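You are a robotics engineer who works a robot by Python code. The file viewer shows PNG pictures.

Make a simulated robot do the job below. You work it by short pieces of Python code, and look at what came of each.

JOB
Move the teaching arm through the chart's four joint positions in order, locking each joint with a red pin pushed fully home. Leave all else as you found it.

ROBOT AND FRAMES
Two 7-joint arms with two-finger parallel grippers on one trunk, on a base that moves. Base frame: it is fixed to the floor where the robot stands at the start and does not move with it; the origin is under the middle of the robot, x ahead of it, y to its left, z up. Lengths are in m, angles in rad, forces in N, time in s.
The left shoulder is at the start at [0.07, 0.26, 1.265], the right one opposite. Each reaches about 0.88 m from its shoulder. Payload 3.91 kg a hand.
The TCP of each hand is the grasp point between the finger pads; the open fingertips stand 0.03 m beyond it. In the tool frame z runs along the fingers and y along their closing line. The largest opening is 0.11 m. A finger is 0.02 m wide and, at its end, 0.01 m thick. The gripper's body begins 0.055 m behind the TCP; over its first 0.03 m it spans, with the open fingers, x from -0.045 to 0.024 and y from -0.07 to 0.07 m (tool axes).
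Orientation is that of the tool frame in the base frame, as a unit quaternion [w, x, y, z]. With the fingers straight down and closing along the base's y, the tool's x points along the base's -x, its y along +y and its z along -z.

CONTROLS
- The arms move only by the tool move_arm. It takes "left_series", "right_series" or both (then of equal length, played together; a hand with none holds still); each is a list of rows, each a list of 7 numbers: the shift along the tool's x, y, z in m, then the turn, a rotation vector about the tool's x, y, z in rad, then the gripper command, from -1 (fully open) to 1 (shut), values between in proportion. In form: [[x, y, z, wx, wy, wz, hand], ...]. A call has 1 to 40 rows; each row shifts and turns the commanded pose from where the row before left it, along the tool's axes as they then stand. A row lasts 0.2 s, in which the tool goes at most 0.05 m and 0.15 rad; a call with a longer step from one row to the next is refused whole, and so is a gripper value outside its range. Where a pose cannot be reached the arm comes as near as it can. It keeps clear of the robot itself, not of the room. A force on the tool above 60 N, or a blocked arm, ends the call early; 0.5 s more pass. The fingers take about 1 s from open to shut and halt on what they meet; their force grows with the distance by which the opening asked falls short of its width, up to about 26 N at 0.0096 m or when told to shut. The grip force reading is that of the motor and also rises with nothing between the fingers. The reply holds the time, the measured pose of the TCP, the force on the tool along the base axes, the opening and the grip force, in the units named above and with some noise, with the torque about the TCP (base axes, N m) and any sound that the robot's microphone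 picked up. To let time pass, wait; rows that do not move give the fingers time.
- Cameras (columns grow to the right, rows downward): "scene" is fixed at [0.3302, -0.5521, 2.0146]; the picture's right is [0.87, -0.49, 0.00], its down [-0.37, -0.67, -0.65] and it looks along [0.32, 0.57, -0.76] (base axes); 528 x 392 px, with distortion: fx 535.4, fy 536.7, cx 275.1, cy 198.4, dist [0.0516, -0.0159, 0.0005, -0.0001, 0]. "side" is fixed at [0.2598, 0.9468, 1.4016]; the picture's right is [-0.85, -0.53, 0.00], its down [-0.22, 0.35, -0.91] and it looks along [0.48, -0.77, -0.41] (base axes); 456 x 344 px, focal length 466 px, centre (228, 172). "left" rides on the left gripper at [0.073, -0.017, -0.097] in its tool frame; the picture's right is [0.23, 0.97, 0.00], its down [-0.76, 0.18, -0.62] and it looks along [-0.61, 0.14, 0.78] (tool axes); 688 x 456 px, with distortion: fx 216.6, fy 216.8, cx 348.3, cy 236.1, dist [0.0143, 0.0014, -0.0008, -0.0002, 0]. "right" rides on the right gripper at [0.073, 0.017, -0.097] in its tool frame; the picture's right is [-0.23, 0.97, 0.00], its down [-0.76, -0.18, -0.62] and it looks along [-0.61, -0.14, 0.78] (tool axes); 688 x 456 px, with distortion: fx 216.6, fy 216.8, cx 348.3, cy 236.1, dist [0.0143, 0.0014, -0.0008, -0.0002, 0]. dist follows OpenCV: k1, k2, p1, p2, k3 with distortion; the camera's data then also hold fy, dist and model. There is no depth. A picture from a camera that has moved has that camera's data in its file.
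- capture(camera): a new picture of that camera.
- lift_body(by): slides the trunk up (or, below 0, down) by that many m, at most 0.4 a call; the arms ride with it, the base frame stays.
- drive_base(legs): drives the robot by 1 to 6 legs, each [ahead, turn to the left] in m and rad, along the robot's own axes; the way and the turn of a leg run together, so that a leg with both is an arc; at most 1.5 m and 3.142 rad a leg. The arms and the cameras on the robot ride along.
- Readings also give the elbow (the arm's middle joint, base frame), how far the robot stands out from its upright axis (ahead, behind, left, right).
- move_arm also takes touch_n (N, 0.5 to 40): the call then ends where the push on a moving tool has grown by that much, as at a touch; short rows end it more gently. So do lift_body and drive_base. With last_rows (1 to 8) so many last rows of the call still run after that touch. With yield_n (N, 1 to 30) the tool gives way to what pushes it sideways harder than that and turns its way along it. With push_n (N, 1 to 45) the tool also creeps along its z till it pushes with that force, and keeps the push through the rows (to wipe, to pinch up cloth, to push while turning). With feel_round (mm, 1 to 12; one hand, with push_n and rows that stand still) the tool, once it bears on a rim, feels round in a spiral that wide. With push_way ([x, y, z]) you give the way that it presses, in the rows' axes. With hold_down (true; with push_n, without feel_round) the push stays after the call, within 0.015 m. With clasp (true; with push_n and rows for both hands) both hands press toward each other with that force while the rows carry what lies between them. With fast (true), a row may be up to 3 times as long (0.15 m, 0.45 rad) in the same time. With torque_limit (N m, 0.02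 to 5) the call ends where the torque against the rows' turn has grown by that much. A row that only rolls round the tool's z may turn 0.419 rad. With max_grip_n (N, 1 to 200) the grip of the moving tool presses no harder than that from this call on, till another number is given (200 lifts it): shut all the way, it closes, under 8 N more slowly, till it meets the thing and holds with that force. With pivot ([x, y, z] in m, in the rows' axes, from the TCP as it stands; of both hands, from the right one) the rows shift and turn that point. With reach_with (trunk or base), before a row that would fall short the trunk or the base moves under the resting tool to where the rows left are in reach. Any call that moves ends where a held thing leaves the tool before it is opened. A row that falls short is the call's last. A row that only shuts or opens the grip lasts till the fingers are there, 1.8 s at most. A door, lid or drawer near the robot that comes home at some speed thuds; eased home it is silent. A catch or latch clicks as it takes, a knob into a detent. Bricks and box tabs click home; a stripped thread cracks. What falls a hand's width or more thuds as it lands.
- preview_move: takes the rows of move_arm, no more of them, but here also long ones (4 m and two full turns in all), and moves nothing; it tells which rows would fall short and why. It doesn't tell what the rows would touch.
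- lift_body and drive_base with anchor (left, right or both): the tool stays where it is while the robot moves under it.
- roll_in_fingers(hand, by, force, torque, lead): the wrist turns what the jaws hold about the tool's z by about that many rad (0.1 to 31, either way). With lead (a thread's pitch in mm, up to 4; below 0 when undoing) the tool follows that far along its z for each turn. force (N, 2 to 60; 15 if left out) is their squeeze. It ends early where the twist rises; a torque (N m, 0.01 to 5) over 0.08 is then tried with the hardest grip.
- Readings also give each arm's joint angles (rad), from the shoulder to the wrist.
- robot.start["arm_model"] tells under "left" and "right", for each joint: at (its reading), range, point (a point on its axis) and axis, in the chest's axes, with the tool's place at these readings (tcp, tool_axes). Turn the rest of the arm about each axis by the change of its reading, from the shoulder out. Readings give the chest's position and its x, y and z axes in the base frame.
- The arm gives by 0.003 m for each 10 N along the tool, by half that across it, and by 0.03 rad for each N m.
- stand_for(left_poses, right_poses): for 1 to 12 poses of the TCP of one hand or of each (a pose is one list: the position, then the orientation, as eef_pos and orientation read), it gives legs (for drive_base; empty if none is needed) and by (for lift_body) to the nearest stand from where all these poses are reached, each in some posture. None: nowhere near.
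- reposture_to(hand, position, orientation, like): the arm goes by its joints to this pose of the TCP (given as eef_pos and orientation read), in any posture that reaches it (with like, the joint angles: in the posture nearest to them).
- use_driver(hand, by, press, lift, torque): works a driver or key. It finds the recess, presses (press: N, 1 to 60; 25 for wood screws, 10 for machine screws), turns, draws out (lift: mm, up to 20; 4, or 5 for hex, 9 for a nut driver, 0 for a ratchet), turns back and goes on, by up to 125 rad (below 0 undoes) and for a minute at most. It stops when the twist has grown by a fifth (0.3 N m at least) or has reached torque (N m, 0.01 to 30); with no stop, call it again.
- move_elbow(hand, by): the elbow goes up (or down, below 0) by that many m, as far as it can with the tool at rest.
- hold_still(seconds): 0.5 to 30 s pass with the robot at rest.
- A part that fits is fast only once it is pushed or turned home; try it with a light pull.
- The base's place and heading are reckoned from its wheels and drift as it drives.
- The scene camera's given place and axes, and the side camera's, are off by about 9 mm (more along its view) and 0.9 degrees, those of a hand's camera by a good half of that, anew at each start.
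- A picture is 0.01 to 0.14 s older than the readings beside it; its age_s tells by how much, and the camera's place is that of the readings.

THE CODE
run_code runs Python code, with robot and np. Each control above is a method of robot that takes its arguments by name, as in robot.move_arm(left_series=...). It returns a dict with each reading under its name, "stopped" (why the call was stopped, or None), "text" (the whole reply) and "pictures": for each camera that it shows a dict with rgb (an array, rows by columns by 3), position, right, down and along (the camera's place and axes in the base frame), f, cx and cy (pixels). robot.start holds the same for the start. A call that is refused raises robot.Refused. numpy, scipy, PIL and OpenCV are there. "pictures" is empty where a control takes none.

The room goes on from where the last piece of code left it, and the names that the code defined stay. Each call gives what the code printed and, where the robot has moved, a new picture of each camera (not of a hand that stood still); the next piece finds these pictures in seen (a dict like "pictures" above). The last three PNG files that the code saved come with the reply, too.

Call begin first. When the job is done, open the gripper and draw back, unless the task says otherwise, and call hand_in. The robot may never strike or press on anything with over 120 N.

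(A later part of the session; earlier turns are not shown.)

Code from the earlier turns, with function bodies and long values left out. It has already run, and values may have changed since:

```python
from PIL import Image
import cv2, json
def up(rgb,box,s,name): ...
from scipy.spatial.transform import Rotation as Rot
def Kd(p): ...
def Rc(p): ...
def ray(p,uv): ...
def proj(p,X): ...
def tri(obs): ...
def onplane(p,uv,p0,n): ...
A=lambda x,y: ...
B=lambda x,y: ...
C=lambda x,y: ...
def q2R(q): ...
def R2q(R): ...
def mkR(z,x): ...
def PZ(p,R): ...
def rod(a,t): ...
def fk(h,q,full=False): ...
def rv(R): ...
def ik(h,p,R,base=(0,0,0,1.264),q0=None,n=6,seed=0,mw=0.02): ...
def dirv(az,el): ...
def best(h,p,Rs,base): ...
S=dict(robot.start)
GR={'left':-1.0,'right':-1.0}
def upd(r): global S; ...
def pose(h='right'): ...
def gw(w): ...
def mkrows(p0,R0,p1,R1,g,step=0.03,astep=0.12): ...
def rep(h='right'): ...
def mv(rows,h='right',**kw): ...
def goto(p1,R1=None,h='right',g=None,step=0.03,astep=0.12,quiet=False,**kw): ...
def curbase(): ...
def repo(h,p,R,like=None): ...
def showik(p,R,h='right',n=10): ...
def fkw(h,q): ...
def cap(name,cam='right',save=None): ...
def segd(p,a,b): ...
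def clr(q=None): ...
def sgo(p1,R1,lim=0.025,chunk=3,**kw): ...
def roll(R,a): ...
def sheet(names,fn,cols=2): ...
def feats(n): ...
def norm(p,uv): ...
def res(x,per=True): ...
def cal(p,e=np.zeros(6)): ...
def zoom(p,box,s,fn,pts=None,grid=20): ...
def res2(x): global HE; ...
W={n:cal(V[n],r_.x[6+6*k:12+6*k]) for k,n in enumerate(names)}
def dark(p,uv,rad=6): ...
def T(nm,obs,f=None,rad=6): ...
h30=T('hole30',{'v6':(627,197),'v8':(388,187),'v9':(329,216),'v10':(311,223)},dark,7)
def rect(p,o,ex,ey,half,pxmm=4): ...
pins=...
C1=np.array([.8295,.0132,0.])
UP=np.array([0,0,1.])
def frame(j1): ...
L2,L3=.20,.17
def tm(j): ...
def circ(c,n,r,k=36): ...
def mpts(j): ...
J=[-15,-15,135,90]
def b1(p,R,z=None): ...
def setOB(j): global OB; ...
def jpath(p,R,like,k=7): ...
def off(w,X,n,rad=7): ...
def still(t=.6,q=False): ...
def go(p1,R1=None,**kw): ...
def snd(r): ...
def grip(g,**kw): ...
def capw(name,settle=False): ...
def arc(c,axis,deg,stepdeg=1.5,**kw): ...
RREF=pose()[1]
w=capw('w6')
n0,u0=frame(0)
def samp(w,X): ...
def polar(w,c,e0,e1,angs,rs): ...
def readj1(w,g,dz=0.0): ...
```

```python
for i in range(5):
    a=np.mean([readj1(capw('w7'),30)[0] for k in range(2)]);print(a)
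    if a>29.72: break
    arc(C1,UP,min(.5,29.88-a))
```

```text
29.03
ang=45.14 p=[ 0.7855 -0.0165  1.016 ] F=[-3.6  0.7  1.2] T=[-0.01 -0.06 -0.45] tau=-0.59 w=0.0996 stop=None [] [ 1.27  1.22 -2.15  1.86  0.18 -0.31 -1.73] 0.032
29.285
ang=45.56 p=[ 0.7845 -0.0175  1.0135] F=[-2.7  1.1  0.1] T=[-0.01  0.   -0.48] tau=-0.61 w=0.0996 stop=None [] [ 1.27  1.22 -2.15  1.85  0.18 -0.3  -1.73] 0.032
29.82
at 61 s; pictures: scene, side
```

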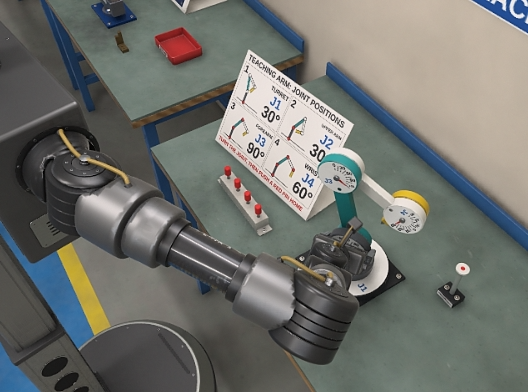

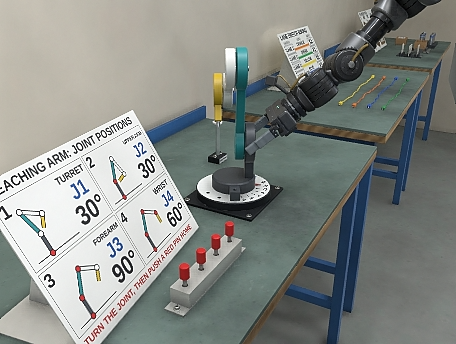

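```python
arc(C1,UP,-.3)
grip(-1)
print(readj1(capw('w8'),30))
J[0]=30;setOB(J);m=tm(J)
p,R=pose();go(p-m['n']*.045,step=.01,touch_n=5)
w=capw('w9');print(readj1(w,30))
Image.fromarray(rect(w,C1+UP*.8788,u0,n0,.1,5)).save('a.png')
```

```text
ang=45.77 p=[ 0.7846 -0.0175  1.0135] F=[-2.5 -0.2  0.1] T=[ 0.01 -0.03 -0.34] tau=-0.41 w=0.0996 stop=None [] [ 1.27  1.22 -2.15  1.85  0.18 -0.3  -1.73] 0.032
t=63.5 right p=[ 0.7854 -0.018   1.0155] z=[ 0.633  0.435 -0.641] x=[0.527 0.366 0.768] F=[-0.1, 0.0, -0.5] T=[0.02, 0.0, -0.02] w=0.1099 gf=0.0 stop=None
[]
(29.85, 30.84, [[0.0, 0.72], [15.0, 15.84], [45.0, 46.13]])
go: p=[ 0.7503 -0.0422  1.0151] err=[ 2.3  0.8 -0.4] deg=[0. 0. 0.] F=[-0.5, -0.6, -0.4] T=[-0.01, -0.02, -0.01] w=0.1099 q=[ 1.21  1.32 -2.13  1.92  0.21 -0.27 -1.82] stop=None []
(29.85, 29.75, [[0.0, 0.41], [15.0, 15.2], [45.0, 44.61]])
at 66 s; pictures: scene, right, side, a.png
```

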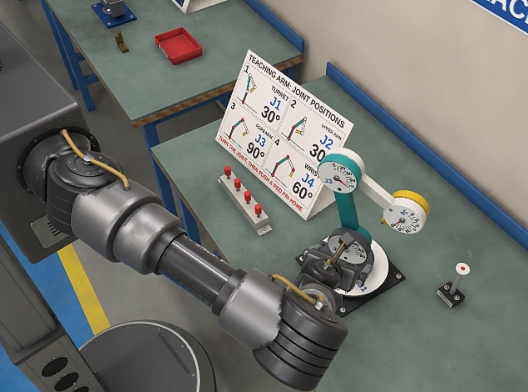

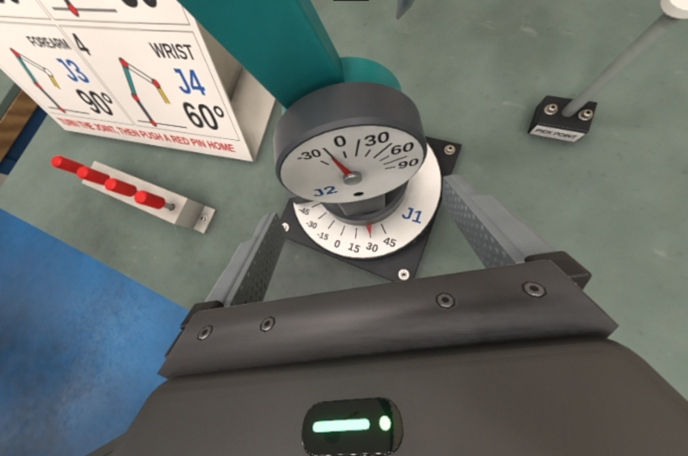

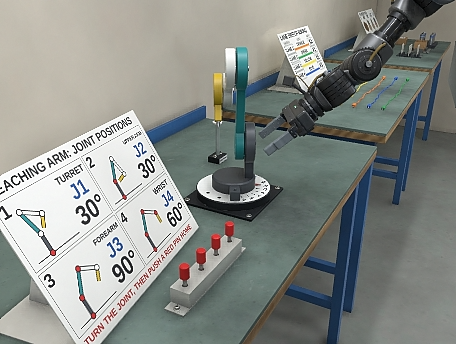

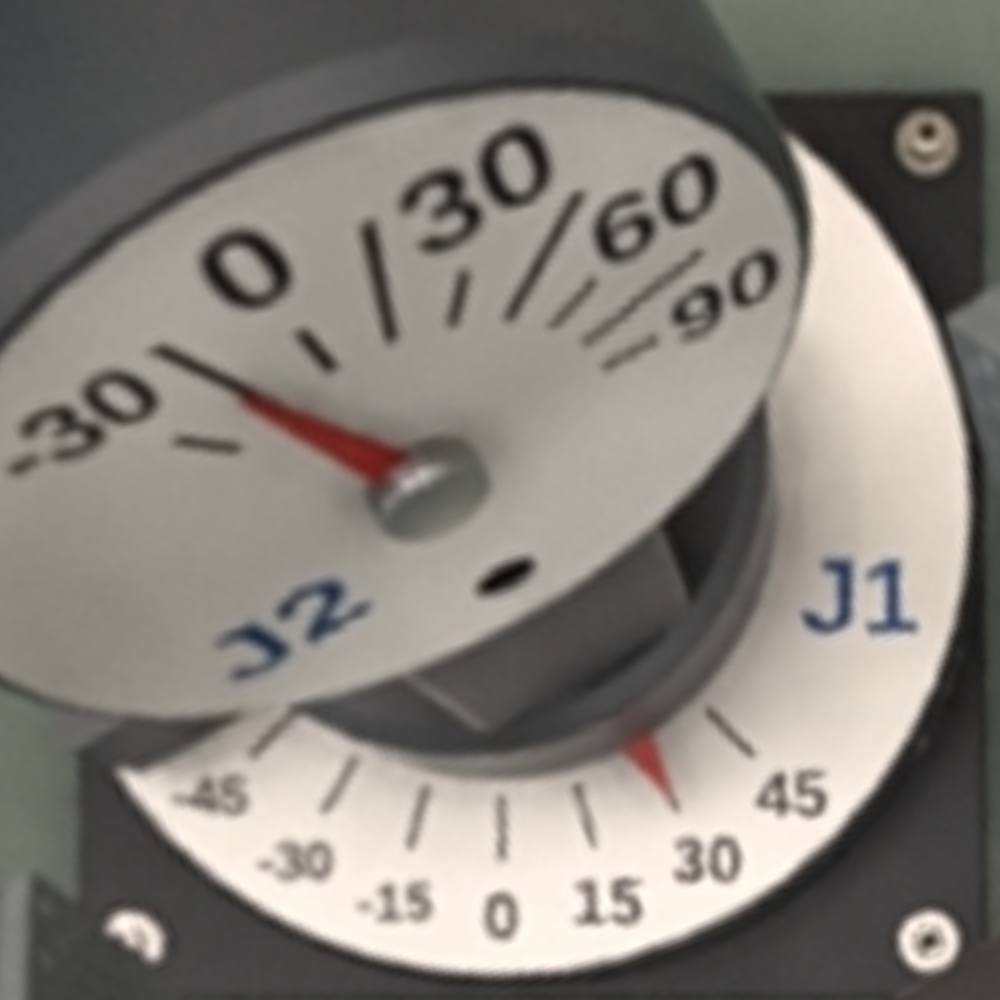

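```python
def sdcyl(X,c,ax,r,h):
    d=X-c;a=d@ax;rr=np.linalg.norm(d-a[:,None]*ax,axis=1);q=np.c_[rr-r,np.abs(a-h/2)-h/2];return np.linalg.norm(np.maximum(q,0),axis=1)+np.minimum(q.max(1),0)
def sdbox(X,c,Rm,half):
    q=np.abs((X-c)@Rm)-half;return np.linalg.norm(np.maximum(q,0),axis=1)+np.minimum(q.max(1),0)
XP=[]
def world(X,j):
    m=tm(j);n=m['n'];o={}
    o['d2']=sdcyl(X,m['c2'],n,.05,.052);o['d3']=sdcyl(X,m['c3'],n,.047,.052);o['d4']=sdcyl(X,m['c4'],n,.045,.052)
    for k,c,d,L,dn in[('l2',m['c2'],m['d2'],L2,.038),('l3',m['c3'],m['d3'],L3,.038),('l4',m['c4'],m['d4'],.11,.038)]:
        o[k]=sdbox(X,c+d*L/2+n*dn,np.array([d,n,np.cross(d,n)]).T,[L/2,.012,.018])
    o['post']=sdbox(X,C1+UP*.93-n*.038,np.array([UP,n,m['u']]).T,[.03,.012,.022])
    o['tur']=sdcyl(X,C1+UP*.879,UP,.056,.026);o['base']=sdcyl(X,C1+UP*.85,UP,.095,.029);o['table']=X[:,2]-.85
    o['lug']=sdbox(X,C1+UP*.892-m['u']*.07,np.array([UP,n,m['u']]).T,[.0125,.013,.02])
    o['rack']=sdbox(X,np.array([.6885,.334,.8675]),np.array([UP,n0,u0]).T,[.0175,.02,.10])
    cu=np.array([.145,.012,.266]);cu/=np.linalg.norm(cu);cv=-u0
    o['chart']=sdbox(X,np.array([.815,.193,.852])+cu*.155+cv*.225,np.array([cu,cv,np.cross(cu,cv)]).T,[.155,.225,.004])
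    o['tgt']=sdcyl(X,np.array([1.0,-.177,.85]),UP,.016,.128)
    for i,(c,ax) in enumerate(XP): o[f'pin{i}']=sdcyl(X,c,ax,.0095,.028)
    return o
def boxp(x,y,z,s=.006):
    return np.array(np.meshgrid(*[np.linspace(a,b,max(2,int((b-a)/s)+1)) for a,b in(x,y,z)])).reshape(3,-1).T
def gpts(wd):
    return dict(fing=np.vstack([boxp((-.01,.01),(s*wd/2,s*wd/2+.011) if s>0 else (-wd/2-.011,-wd/2),(0,.03),.004) for s in(1,-1)]+[boxp((-.012,.012),(wd/2,wd/2+.02) if s>0 else (-wd/2-.02,-wd/2),(-.055,0)) for s in(1,-1)]),
     body=np.vstack([boxp((-.045,.024),(-.07,.07),(-.085,-.055)),boxp((-.05,.045),(-.06,.06),(-.22,-.085),.012)]),cam=boxp((.04,.1),(-.015,.045),(-.13,-.075)))
def gclr(p,R,wd,j=None):
    out={}
    for k,X in gpts(wd).items():
        o={a:b.min() for a,b in world(X@R.T+p,j or J).items()};a=sorted(o,key=o.get)[:2];out[k]=[(x,round(o[x]*1000)) for x in a]
    return out
XP=[(pp-UP*.028,UP) for pp in pins[:3]]
for el in(-30,-35,-40):
    R=mkR(dirv(10,el),UP);p=pins[3]-UP*.011-R[:,2]*.021;print('pick',el,gclr(p,R,.04),b1(p,R))
    for az in(-15,-25,-35):
        R=mkR(dirv(az,el),UP)
        for z in(.92,.975):
            p=np.array([h30[0],h30[1],z])-R[:,2]*.021;print('  ',az,z,gclr(p,R,.035),b1(p,R)[0])
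```

```text
pick -30 {'fing': [('pin2', 15), ('rack', 15)], 'body': [('table', 62), ('pin2', 68)], 'cam': [('pin2', 101), ('rack', 119)]} (0.08, [-0.23, -0.1, -0.44, 1.79, 0.55, -0.48, 2.92], [0.25, 0.08, 1.04])
   -15 0.92 {'fing': [('lug', 2), ('tur', 3)], 'body': [('d2', 42), ('post', 64)], 'cam': [('d2', 39), ('l2', 48)]} 0.24
   -15 0.975 {'fing': [('d2', 1), ('post', 32)], 'body': [('d2', 46), ('l2', 73)], 'cam': [('l2', 37), ('d3', 45)]} 0.4
   -25 0.92 {'fing': [('lug', 2), ('tur', 7)], 'body': [('d2', 52), ('lug', 67)], 'cam': [('d2', 48), ('l2', 55)]} 0.37
   -25 0.975 {'fing': [('d2', 4), ('post', 34)], 'body': [('d2', 55), ('l2', 80)], 'cam': [('l2', 43), ('d3', 47)]} 0.28
   -35 0.92 {'fing': [('lug', 3), ('tur', 11)], 'body': [('d2', 62), ('rack', 63)], 'cam': [('d2', 56), ('l2', 62)]} 0.27
   -35 0.975 {'fing': [('d2', 7), ('post', 37)], 'body': [('d2', 65), ('l2', 87)], 'cam': [('l2', 49), ('d3', 49)]} 0.17
pick -35 {'fing': [('pin2', 15), ('rack', 15)], 'body': [('pin2', 67), ('table', 70)], 'cam': [('pin2', 101), ('rack', 121)]} (0.34, [1.12, 0.21, -2.22, 1.8, -0.82, -1.55, -0.1], [0.65, 0.05, 1.23])
   -15 0.92 {'fing': [('lug', 2), ('tur', 4)], 'body': [('d2', 36), ('post', 61)], 'cam': [('d2', 32), ('l2', 36)]} 0.46
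   -15 0.975 {'fing': [('d2', 2), ('post', 32)], 'body': [('d2', 42), ('l2', 66)], 'cam': [('l2', 25), ('d3', 36)]} 0.48
   -25 0.92 {'fing': [('lug', 2), ('tur', 8)], 'body': [('d2', 46), ('lug', 69)], 'cam': [('d2', 40), ('l2', 43)]} 0.43
   -25 0.975 {'fing': [('d2', 4), ('post', 34)], 'body': [('d2', 52), ('l2', 74)], 'cam': [('l2', 31), ('d3', 38)]} 0.34
   -35 0.92 {'fing': [('lug', 4), ('tur', 12)], 'body': [('d2', 56), ('lug', 70)], 'cam': [('d2', 48), ('l2', 50)]} 0.32
   -35 0.975 {'fing': [('d2', 7), ('post', 36)], 'body': [('d2', 61), ('l2', 81)], 'cam': [('l2', 37), ('d3', 40)]} 0.21
pick -40 {'fing': [('pin2', 15), ('rack', 15)], 'body': [('pin2', 67), ('rack', 78)], 'cam': [('pin2', 100), ('rack', 124)]} (0.42, [1.12, 0.28, -2.15, 1.83, -0.74, -1.46, -0.26], [0.65, 0.03, 1.24])
   -15 0.92 {'fing': [('lug', 2), ('tur', 5)], 'body': [('d2', 30), ('post', 57)], 'cam': [('l2', 24), ('d2', 26)]} 0.64
   -15 0.975 {'fing': [('d2', 2), ('post', 32)], 'body': [('d2', 39), ('l2', 60)], 'cam': [('l2', 13), ('d3', 25)]} 0.53
   -25 0.92 {'fing': [('lug', 3), ('tur', 8)], 'body': [('d2', 40), ('post', 68)], 'cam': [('l2', 31), ('d2', 33)]} 0.48
   -25 0.975 {'fing': [('d2', 4), ('post', 33)], 'body': [('d2', 48), ('l2', 68)], 'cam': [('l2', 19), ('d3', 27)]} 0.37
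   -35 0.92 {'fing': [('lug', 4), ('tur', 12)], 'body': [('d2', 49), ('lug', 72)], 'cam': [('l2', 38), ('d2', 40)]} 0.35
   -35 0.975 {'fing': [('d2', 8), ('post', 36)], 'body': [('d2', 57), ('l2', 74)], 'cam': [('l2', 25), ('d3', 29)]} 0.24
at 66 s; pictures: none, as the robot has not moved
```

```python
def pathclr(p1,R1,wd=None,k=8):
    p0,R0=pose();wd=S['right_grip_width'] if wd is None else wd;w_=rv(R0.T@R1);worst=(9999,)
    for t in np.linspace(0,1,k)[1:]:
        g=gclr(p0+(np.array(p1)-p0)*t,R0@Rot.from_rotvec(w_*t).as_matrix(),wd)
        worst=min([worst]+[(v[0][1],a,v[0][0],round(t,2)) for a,v in g.items()])
    return worst
def safe(p1,R1,lim=12,**kw):
    c=pathclr(p1,R1)
    if c[0]<lim: print('TOO CLOSE',c);return False
    print('clear',c,end=' ');ok=sgo(np.array(p1,float),R1,**kw);still(.6,True);return ok
XP=[(pp-UP*.028,UP) for pp in pins]
Rp=mkR(dirv(35,-35),UP);pp_=pins[3]-UP*.011-Rp[:,2]*.021
ok=safe([.68,-.04,1.03],mkR(dirv(35,-35),UP))
grip(gw(.045))
ok=ok and safe([.66,.12,1.02],Rp) and safe(pp_+UP*.05,Rp)
w=capw('p1');zoom(w,(260,150,460,290),5,'a.png',proj(w,np.array(pins)))
```

```text
clear (24, 'fing', 'd2', np.float64(0.14)) at [ 0.6791 -0.0401  1.0307] err [-0.9 -0.1  0.7] [-0.1  0.2  0. ] q [ 1.06  1.43 -2.16  2.11  0.46 -0.29 -2.02] elb [0.4507, -0.3145, 1.359] {'upper': 0.396, 'elbow': 0.398, 'fore': 0.273, 'wrist': 0.151, 'cam': 0.111}
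t=69.5 right p=[ 0.6783 -0.0393  1.0303] z=[ 0.667  0.471 -0.577] x=[0.474 0.33  0.817] F=[0.1, 1.4, 0.6] T=[0.01, -0.01, -0.01] w=0.045 gf=0.2 stop=None
[]
clear (47, 'fing', 'd2', np.float64(0.43)) at [0.6603 0.1196 1.0199] err [ 0.3 -0.4 -0.1] [ 0.2  0.1 -0.1] q [ 0.87  1.03 -2.04  2.24  0.74 -0.76 -2.28] elb [0.533, -0.2371, 1.2607] {'upper': 0.296, 'elbow': 0.262, 'fore': 0.215, 'wrist': 0.135, 'cam': 0.084}
clear (29, 'fing', 'pin3', np.float64(1.0)) at [0.6812 0.2428 0.9746] err [ 1.7  0.9 -0.9] [-0.2 -0.2 -0.1] q [ 0.82  0.66 -1.96  2.    0.74 -0.94 -2.25] elb [0.5786, -0.1217, 1.1905] {'upper': 0.181, 'elbow': 0.146, 'fore': 0.161, 'wrist': 0.166, 'cam': 0.14}
at 75 s; pictures: scene, right, side, a.png
```

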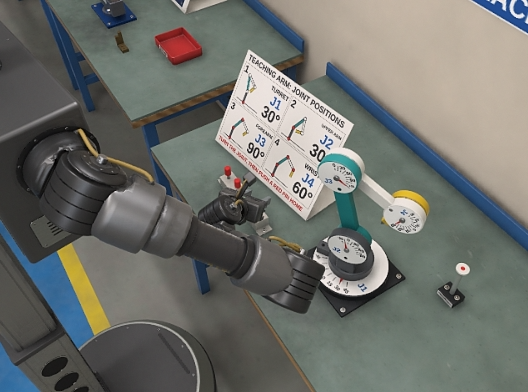

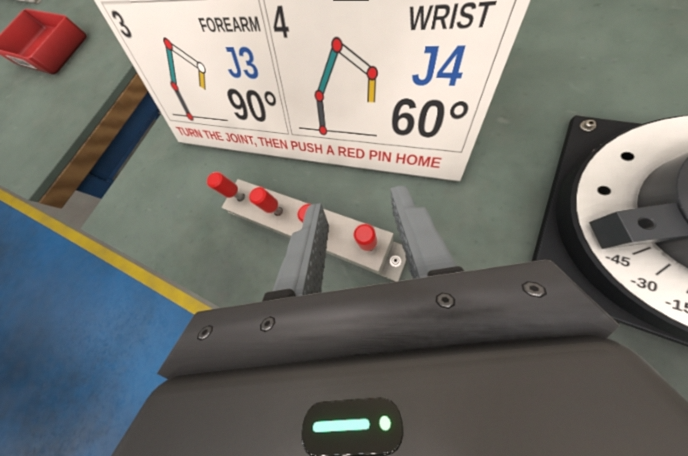

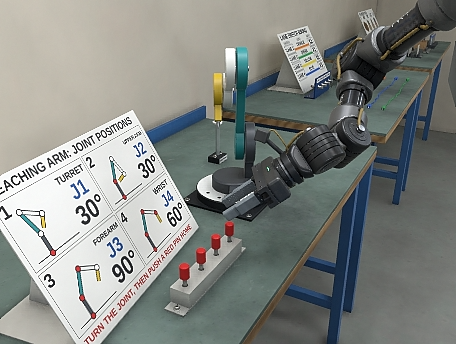

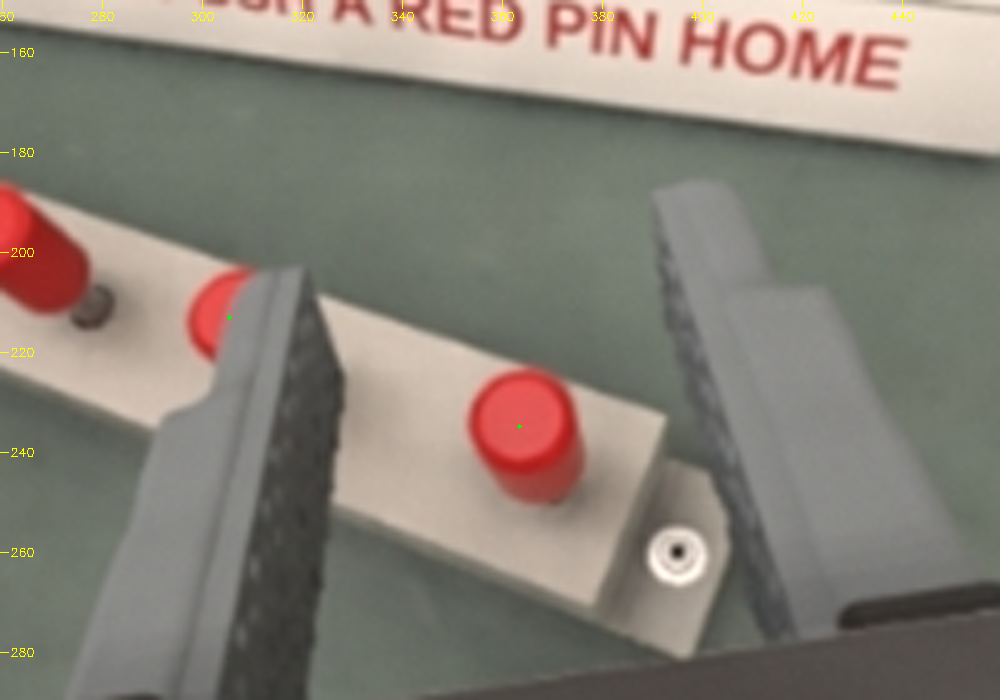

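```python
go(pp_,Rp,step=.01,touch_n=4)
w=capw('p2');p,R=pose()
zoom(w,(300,160,420,260),8,'a.png',np.vstack([proj(w,np.array(pins)),proj(w,circ(pins[3]-UP*.001,UP,.009,16)),proj(w,circ(p+R[:,2]*.021+UP*.011,UP,.002,8))]))
```

```text
go: p=[0.6809 0.2414 0.927 ] err=[ 1.4 -0.5  1.5] deg=[0.1 0.2 0.1] F=[-0.1, 0.8, -0.3] T=[-0.03, 0.01, -0.02] w=0.045 q=[ 0.77  0.62 -1.98  1.85  0.73 -0.83 -2.18] stop=None []
at 78 s; pictures: scene, right, side, a.png
```

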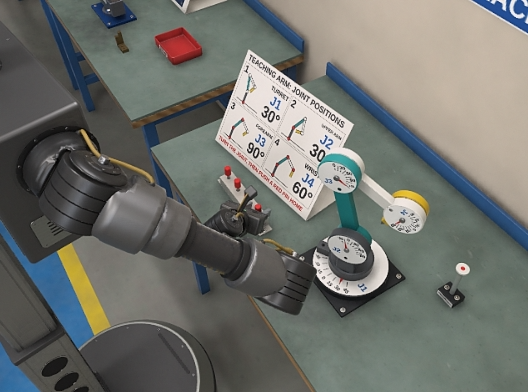

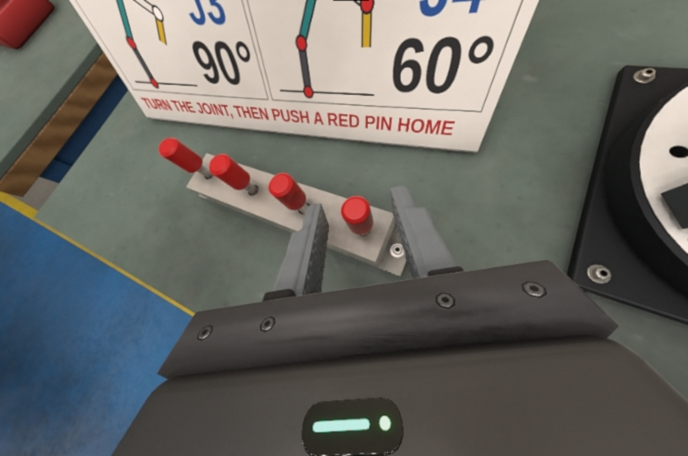

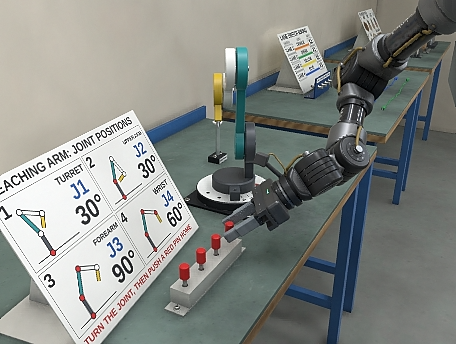

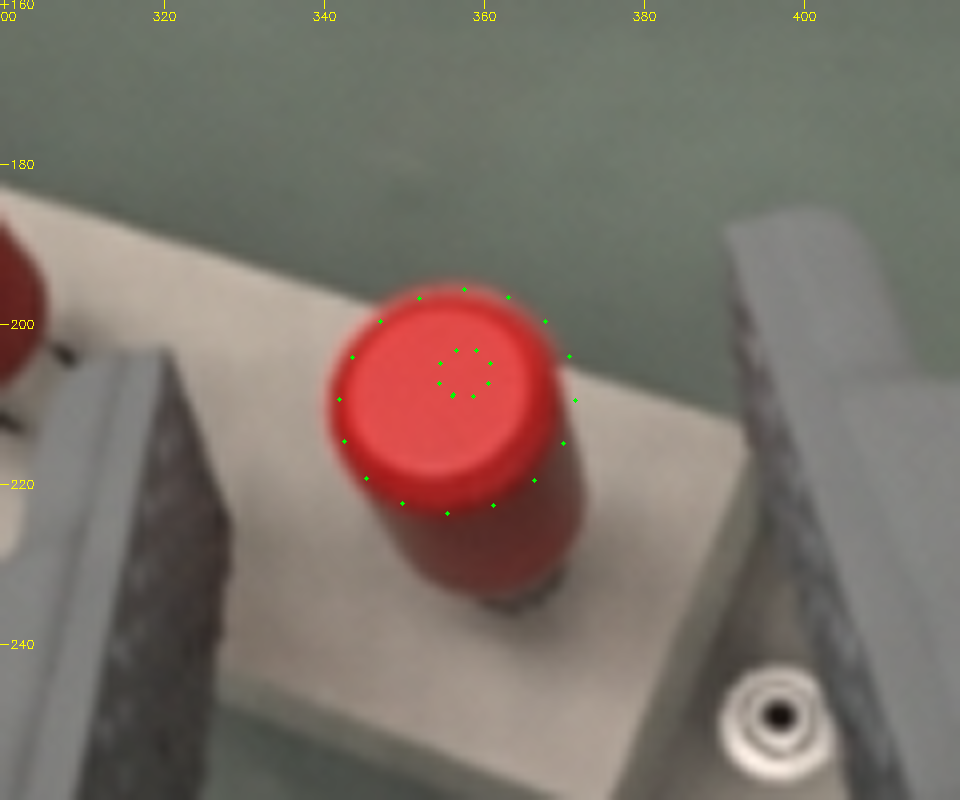

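```python
def rel(d,w_=None,n=1,**kw):
    p,R=pose();d=R.T@np.array(d,float)/n;ww=np.zeros(3) if w_ is None else R.T@np.array(w_)/n
    r=mv([[*map(float,d),*map(float,ww),GR['right']]]*n,**kw);st=r['stopped'];sn=snd(r);F0=r['right_force'];still(.5,True);p,R=pose()
    print(f"rel: p={p} F0={F0} F={S['right_force']} T={S['right_ft_torque']} w={S['right_grip_width']} stop={st}",sn);return r
rel(-R[:,1]*.0017-UP*.001)
grip(gw(.024));grip(1,max_grip_n=200)
w=capw('p3')
rel(UP*.01,n=4,touch_n=10)
rel(UP*.01,n=4,touch_n=10)
a=zoom(w,(300,160,420,270),6,None);w=capw('p4');b=zoom(w,(300,160,420,270),6,None);Image.fromarray(np.hstack([a,b])).save('a.png')
```

```text
rel: p=[0.6768 0.2438 0.9247] F0=[-0.5, -0.8, 0.9] F=[0.1, 0.4, -0.1] T=[-0.01, 0.01, 0.0] w=0.045 stop=None []
t=79.8 right p=[0.6769 0.244  0.9247] z=[ 0.669  0.47  -0.576] x=[0.473 0.328 0.818] F=[1.4, 1.2, -0.2] T=[-0.01, 0.01, 0.0] w=0.024 gf=0.1 stop=None
[]
t=81.1 right p=[0.6787 0.2423 0.9245] z=[ 0.67   0.466 -0.578] x=[0.474 0.331 0.816] F=[1.6, -1.8, 0.0] T=[-0.13, -0.05, -0.02] w=0.0167 gf=25.3 stop=None
[]
rel: p=[0.6789 0.2422 0.9348] F0=[0.2, -2.6, -0.8] F=[0.9, -2.0, 0.1] T=[-0.07, -0.04, -0.02] w=0.0167 stop=None []
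rel: p=[0.6782 0.2434 0.9443] F0=[0.0, -2.2, 0.0] F=[1.5, -1.2, 0.4] T=[-0.08, -0.08, -0.03] w=0.0167 stop=None []
at 85 s; pictures: scene, right, side, a.png
```

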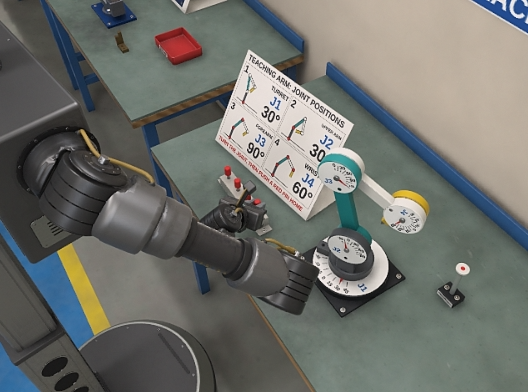

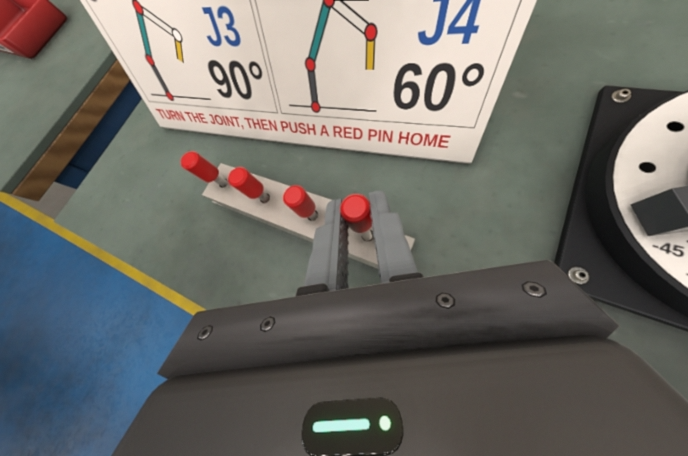

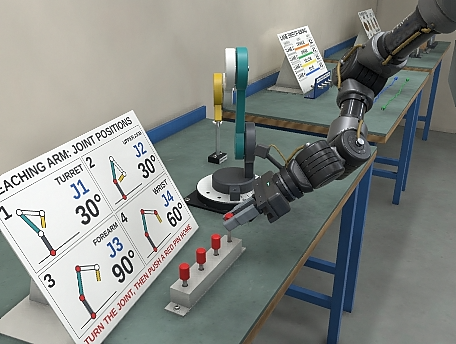

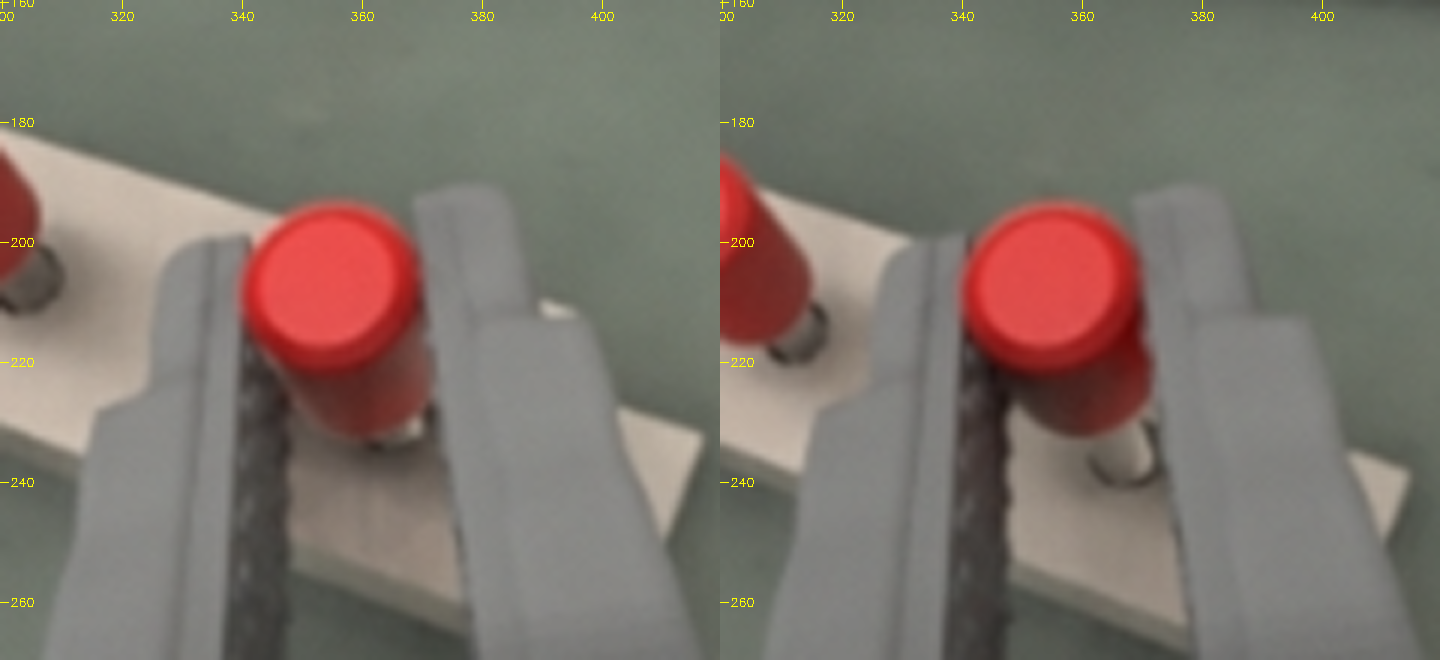

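```python
ims=[]
for i in range(4):
    rel(UP*.006,n=2,touch_n=10);w=capw(f'p5_{i}');ims.append(zoom(w,(335,215,395,265),10,None,grid=10))
Image.fromarray(np.vstack([np.hstack(ims[:2]),np.hstack(ims[2:])])).save('a.png')
s_=cap('s1','side');zoom(s_,(200,180,270,260),10,'b.png')
```

```text
rel: p=[0.6777 0.2424 0.9511] F0=[0.2, -0.1, 0.5] F=[0.2, -1.1, -0.7] T=[0.0, 0.0, 0.04] w=0.0167 stop=None []
rel: p=[0.6781 0.2432 0.9567] F0=[-0.2, -0.2, -0.4] F=[0.5, 1.2, -0.3] T=[0.02, -0.01, 0.03] w=0.0167 stop=None []
rel: p=[0.6794 0.2418 0.9628] F0=[0.0, -0.7, 0.1] F=[0.7, 0.6, -0.9] T=[0.03, 0.04, -0.02] w=0.0167 stop=None []
rel: p=[0.6784 0.2436 0.9695] F0=[-0.6, -0.5, -0.1] F=[0.3, -0.4, 0.3] T=[-0.04, -0.02, -0.01] w=0.0167 stop=None []
at 90 s; pictures: scene, right, side, a.png, b.png
```

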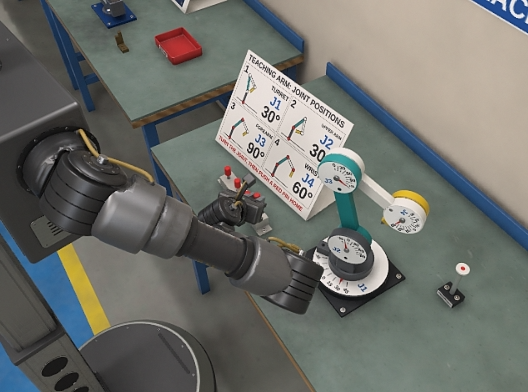

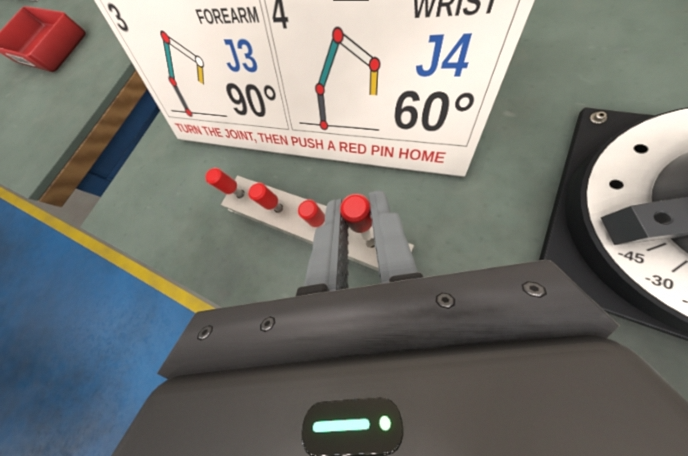

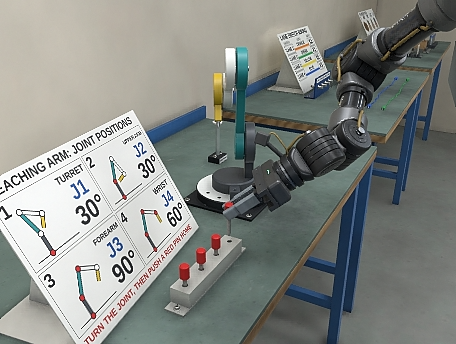

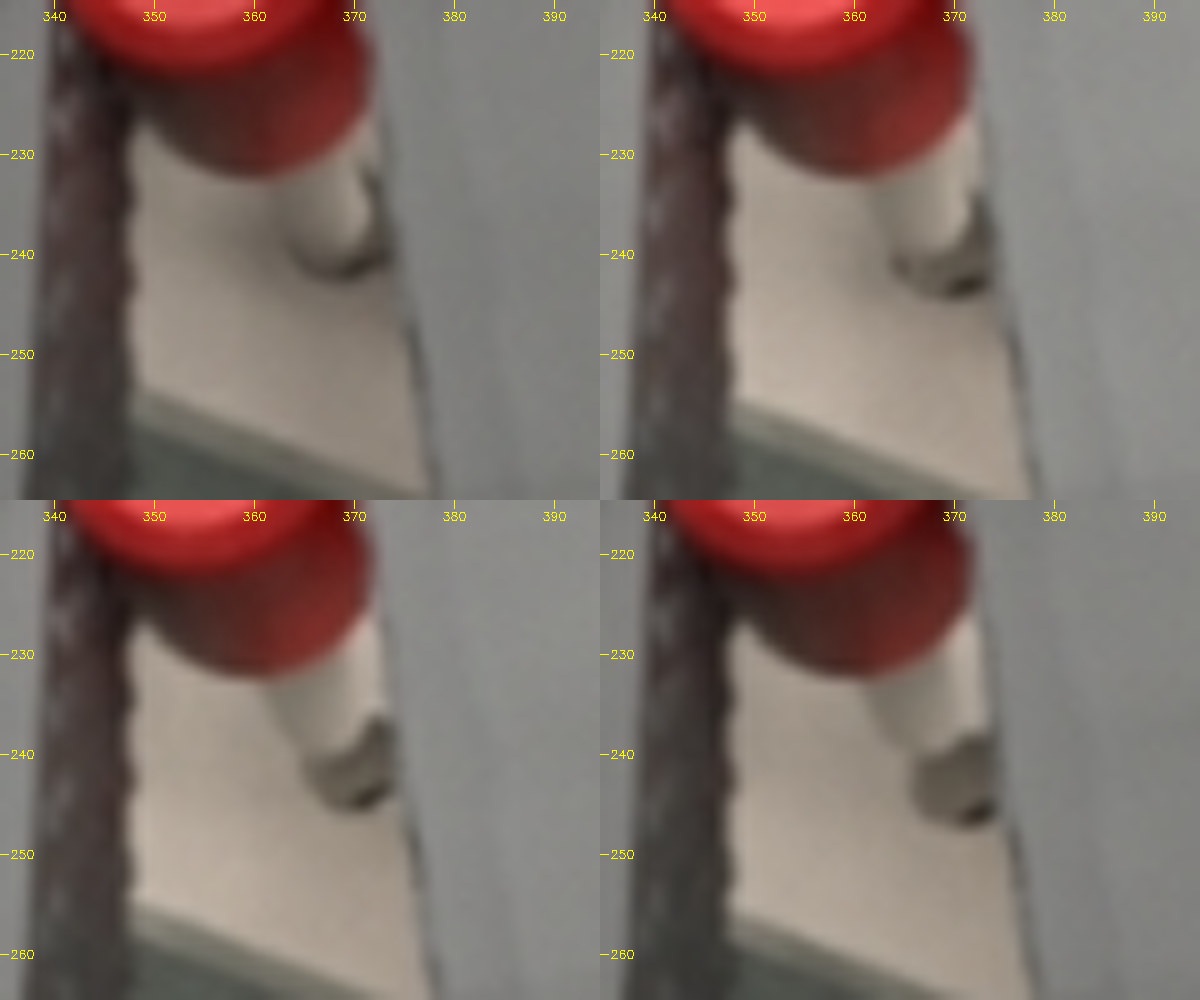

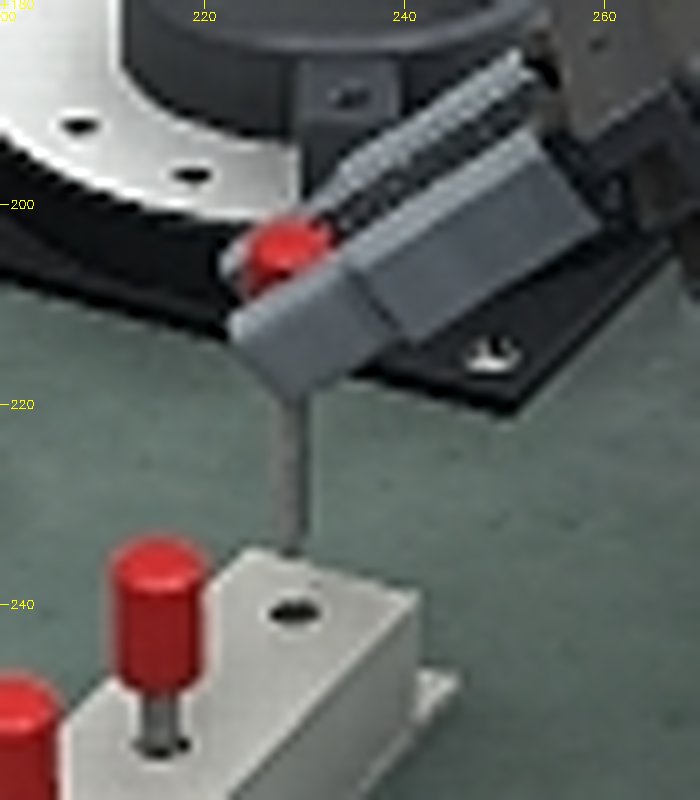

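```python
p,R=pose();TIP=Rp.T@(np.array([.6936,.2518,.899])-np.array([.6784,.2428,.969]));print(TIP)
XP=[(pp-UP*.028,UP) for pp in pins[:3]]
R1=mkR(dirv(-38,-35),UP)
lug=np.array([h30[0],h30[1],.9044])
pl=lug+UP*.012-R1@TIP;pa=pl-dirv(-38,0)*.06+UP*.025;print(pl,pa)
rel(UP*.04,n=2)
p0,R0=pose()
pm=np.array([.70,.2,1.01]);Rm=mkR(dirv(0,-42),UP)
rows=mkrows(p0,R0,pm,Rm,1)+mkrows(pm,Rm,pa,R1,1)+mkrows(pa,R1,pl,R1,1)
print(robot.preview_move(right_series=rows)['text'])
showik(pa,R1);showik(pl,R1);print(gclr(pa,R1,.018),gclr(pl,R1,.018))
```

```text
[-0.0472  0.0013  0.0546]
[0.7743 0.0881 0.9864] [0.7271 0.125  1.0114]
rel: p=[0.6791 0.2425 1.0091] F0=[0.6, -0.2, 0.4] F=[0.4, 0.2, -0.5] T=[0.02, 0.02, 0.03] w=0.0167 stop=None []
right hand would fall short: row 4, 5, 6, 7, 8, 9, 10, 11, 12 (row 4: joint 5, 7 at its end (1 is at the shoulder); short by 0.005 m and 0.07 rad; another posture of the arm reaches the last pose; with reach_with the robot looks for a place from which the rows are in reach)
   0.17 [0.74, 0.62, -1.41, 1.77, -0.05, -1.83, -1.09] elbow [0.57, -0.11, 1.18]
   0.17 [0.66, 0.59, -1.23, 1.77, -0.34, -1.84, -0.93] elbow [0.56, -0.1, 1.16]
   0.1 [0.18, -0.3, -0.11, 1.67, 1.25, -0.49, 2.66] elbow [0.39, 0.17, 1.06]
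{'fing': [('d2', 65), ('lug', 91)], 'body': [('pin2', 113), ('d3', 121)], 'cam': [('d3', 67), ('l2', 91)]} {'fing': [('d2', 12), ('post', 42)], 'body': [('d2', 64), ('l2', 83)], 'cam': [('l2', 39), ('d3', 41)]}
at 91 s; pictures: scene, right, side
```

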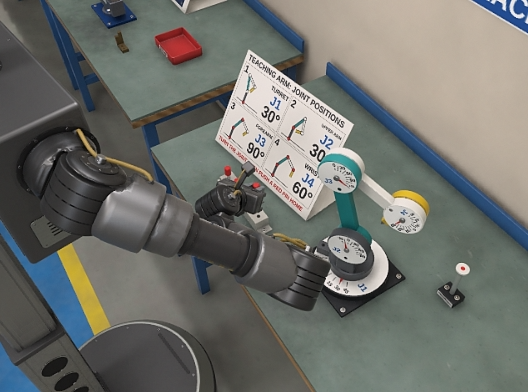

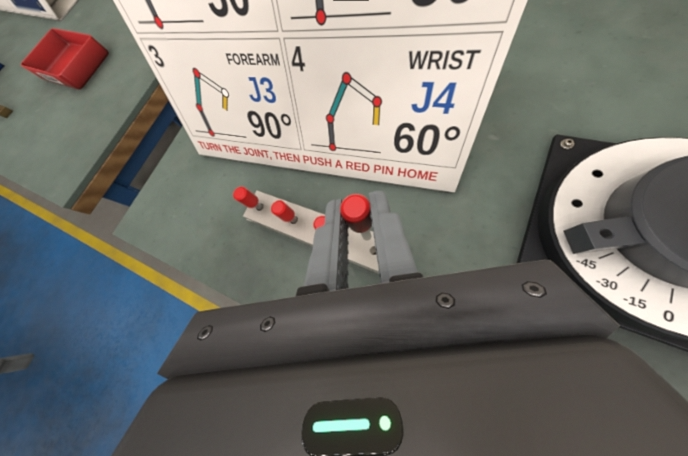

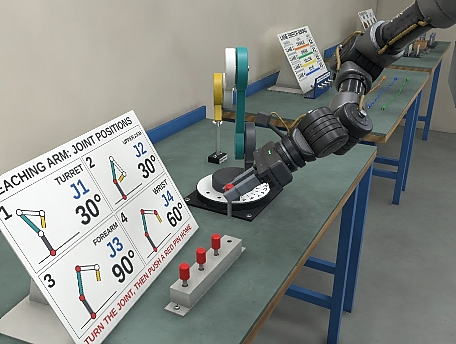

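```python
def jpath(p,R,like,k=9,tip=None):
    s=ik('right',p,R,curbase(),q0=np.array(like,float),n=1)
    if not s: print('no ik');return None,-1
    q0=np.array(S['right_joint angles']);q1=s[0][1];print('q1',q1.round(2),s[0][0]);worst=999
    for u in np.linspace(0,1,k):
        q=q0+(q1-q0)*u;a,b,c=fkw('right',q);g=gclr(a,b,S['right_grip_width']);c_=clr(q);c_.pop('cam')
        t=min(v.min() for v in world((a+b@tip)[None],J).values())*1000 if tip is not None else 999
        mn=min([v[0][1] for v in g.values()]+[t,min(c_.values())*1000]);worst=min(worst,mn)
        print('  ',a.round(3),b[:,2].round(2),{k:v[0] for k,v in g.items()},'tip',round(t),'links',min(c_.values()))
    return q1,worst
R1=mkR(dirv(-34,-35),UP)
pl=lug+UP*.012-R1@TIP;pa=pl-dirv(-34,0)*.07+UP*.035
q1,wst=jpath(pa,R1,[0.74,0.62,-1.41,1.77,-0.05,-1.83,-1.09],tip=TIP)
if wst>35:
    repo('right',pa,R1,q1);still();capw('p6')
```

```text
no ik
at 91 s; pictures: none, as the robot has not moved
```

```python
for b,h in[(.07,.035),(.06,.025),(.05,.025),(.04,.025)]:
    pa=pl-dirv(-34,0)*b+UP*h;print(b,h,pa);showik(pa,R1)
```

```text
0.07 0.035 [0.7155 0.1263 1.0214]
   0.0 [0.05, -0.4, -0.24, 1.93, 1.34, -0.44, 2.44] elbow [0.33, 0.2, 1.07]
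0.06 0.025 [0.7238 0.1207 1.0114]
   0.03 [0.06, -0.37, -0.23, 1.88, 1.32, -0.46, 2.49] elbow [0.34, 0.19, 1.07]
   0.02 [0.72, 0.59, -1.41, 1.96, -0.14, -1.99, -1.02] elbow [0.57, -0.1, 1.17]
0.05 0.025 [0.7321 0.1151 1.0114]
   0.04 [0.72, 0.6, -1.41, 1.94, -0.14, -1.97, -1.04] elbow [0.57, -0.1, 1.17]
   0.04 [0.08, -0.36, -0.21, 1.87, 1.31, -0.48, 2.5] elbow [0.34, 0.18, 1.06]
0.04 0.025 [0.7404 0.1095 1.0114]
   0.07 [0.73, 0.62, -1.4, 1.93, -0.13, -1.94, -1.06] elbow [0.57, -0.11, 1.17]
   0.05 [0.1, -0.35, -0.19, 1.86, 1.3, -0.5, 2.5] elbow [0.35, 0.18, 1.06]
at 91 s; pictures: none, as the robot has not moved
```

```python
Ra=mkR(dirv(-15,-42),UP);pa=np.array([.725,.125,1.01])
q1,wst=jpath(pa,Ra,[0.74,0.62,-1.41,1.9,-0.15,-1.7,-1.0],tip=TIP)
if wst>35:
    repo('right',pa,Ra,q1);still();capw('p6')
    p0,R0=pose();print(robot.preview_move(right_series=mkrows(p0,R0,pl,R1,1))['text'],pathclr(pl,R1))
```

```text
q1 [ 0.62  0.7  -1.26  2.07 -0.28 -1.69 -1.21] 0.32
   [0.678 0.243 1.009] [ 0.67  0.47 -0.58] {'fing': ('pin2', 66), 'body': ('rack', 134), 'cam': ('d3', 133)} tip 48 links 0.144
   [0.681 0.238 1.002] [ 0.67  0.41 -0.62] {'fing': ('pin2', 62), 'body': ('pin2', 131), 'cam': ('d3', 127)} tip 46 links 0.148
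   [0.685 0.23  0.997] [ 0.67  0.34 -0.66] {'fing': ('pin2', 63), 'body': ('pin2', 126), 'cam': ('d3', 119)} tip 40 links 0.145
   [0.689 0.219 0.994] [ 0.67  0.26 -0.69] {'fing': ('pin2', 69), 'body': ('pin2', 121), 'cam': ('d3', 110)} tip 38 links 0.139
   [0.695 0.205 0.992] [ 0.68  0.18 -0.71] {'fing': ('rack', 80), 'body': ('pin2', 115), 'cam': ('d3', 99)} tip 44 links 0.132
   [0.702 0.189 0.993] [ 0.69  0.09 -0.72] {'fing': ('rack', 84), 'body': ('pin2', 111), 'cam': ('d3', 86)} tip 57 links 0.123
   [0.71  0.169 0.996] [ 0.7  -0.   -0.72] {'fing': ('rack', 96), 'body': ('pin2', 110), 'cam': ('d3', 72)} tip 74 links 0.114
   [0.717 0.148 1.002] [ 0.71 -0.1  -0.7 ] {'fing': ('d2', 92), 'body': ('d2', 104), 'cam': ('d3', 57)} tip 80 links 0.105
   [0.725 0.125 1.01 ] [ 0.72 -0.19 -0.67] {'fing': ('d2', 66), 'body': ('d2', 100), 'cam': ('d3', 46)} tip 63 links 0.095
Traceback (most recent call last):
  File "code40", line 5, in <module>
    repo('right',pa,Ra,q1);still();capw('p6')
    ~~~~^^^^^^^^^^^^^^^^^^
  File "code7", line 4, in repo
    r=upd(robot.reposture_to(hand=h,position=[float(a) for a in p],orientation=R2q(R),**kw));rep(h);print('   q',np.round(S[h+'_joint angles'],2),'elbow',S[h+'_elbow'],'chest',S['chest position']);return r
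          ~~~~~~~~~~~~~~~~~~^^^^^^^^^^^^^^^^^^^^^^^^^^^^^^^^^^^^^^^^^^^^^^^^^^^^^^^^^^^^^^^
Refused: it found no way there; nothing moved
at 91 s; pictures: scene, side
```

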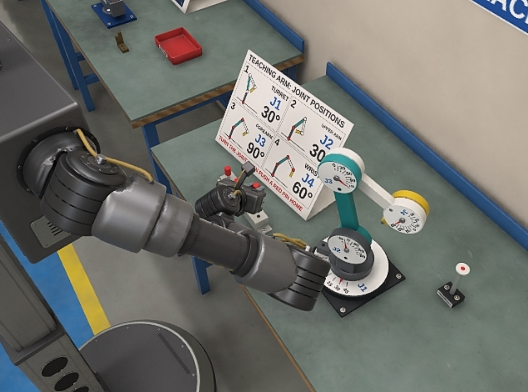

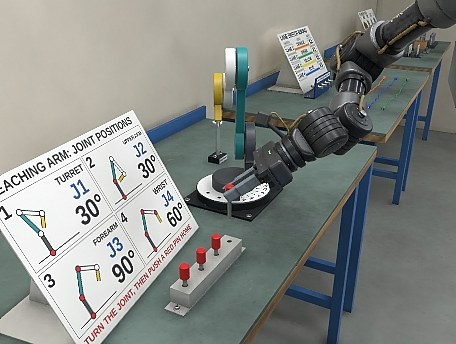

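```python
def chain(ws,g=None):
    p0,R0=pose();rows=[];g=GR['right'] if g is None else g
    for p,R in ws: rows+=mkrows(p0,R0,np.array(p,float),R,g);p0,R0=np.array(p,float),R
    return rows
for el in(-48,-55,-65):
    ws=[([.69,.22,1.01],mkR(dirv(30,el),UP)),([.70,.18,1.01],mkR(dirv(0,el),UP)),(pa,Ra),(pl,R1)]
    rows=chain(ws);print(el,len(rows),robot.preview_move(right_series=rows)['text'])
```

```text
-48 14 every row is in reach
-55 14 right hand would fall short: row 11 (row 11: joint 3, 5 at its end (1 is at the shoulder); short by 0.009 m and 0.052 rad; another posture of the arm reaches the last pose; with reach_with the robot looks for a place from which the rows are in reach)
-65 17 right hand would fall short: row 14 (row 14: joint 3, 5 at its end (1 is at the shoulder); short by 0.004 m and 0.035 rad; another posture of the arm reaches the last pose; with reach_with the robot looks for a place from which the rows are in reach)
at 91 s; pictures: scene, side
```

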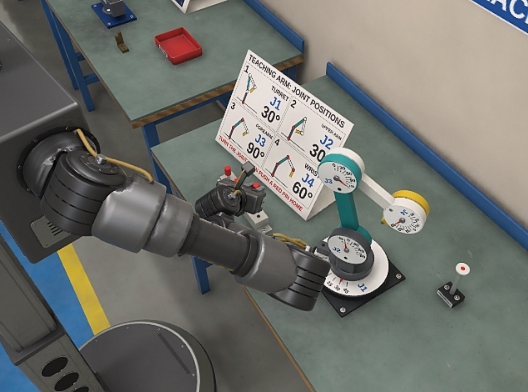

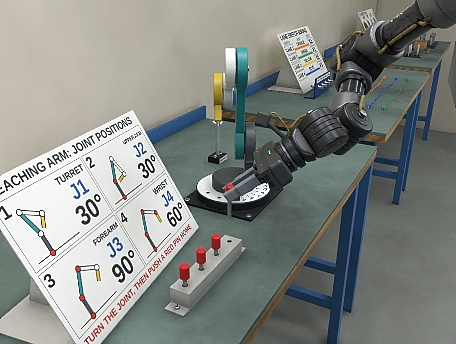

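```python
ok=True
for p,R in [([.69,.22,1.01],mkR(dirv(30,-48),UP)),([.70,.18,1.01],mkR(dirv(0,-48),UP)),(pa,Ra)]:
    ok=ok and safe(p,R,chunk=2)
w=capw('p6')
```

```text
clear (68, 'fing', 'pin2', np.float64(0.14)) at [0.6895 0.2205 1.0089] err [-0.5  0.5 -1.1] [ 0.1 -0.1 -0.2] q [ 1.08  0.7  -1.79  2.13 -0.45 -1.13 -1.18] elb [0.6233, -0.1218, 1.2614] {'upper': 0.156, 'elbow': 0.121, 'fore': 0.084, 'wrist': 0.082, 'cam': 0.104}
clear (76, 'cam', 'd3', np.float64(1.0)) at [0.7004 0.1833 1.01  ] err [0.4 3.3 0. ] [-0.3  0.3  0. ] q [ 1.5   0.11 -2.38  2.08 -1.46 -1.01  0.89] elb [0.6878, 0.0909, 1.3629] {'upper': 0.104, 'elbow': 0.069, 'fore': 0.101, 'wrist': 0.129, 'cam': 0.076}
clear (46, 'cam', 'd3', np.float64(1.0)) PREVIEW right hand would fall short: row 3 (row 3: joint 3, 5 at its end (1 is at the shoulder); short by 0.017 m and 0.087 rad; another posture of the arm reaches the last pose; with reach_with the robot looks for a place from which the rows are in reach)
at 97 s; pictures: scene, right, side
```

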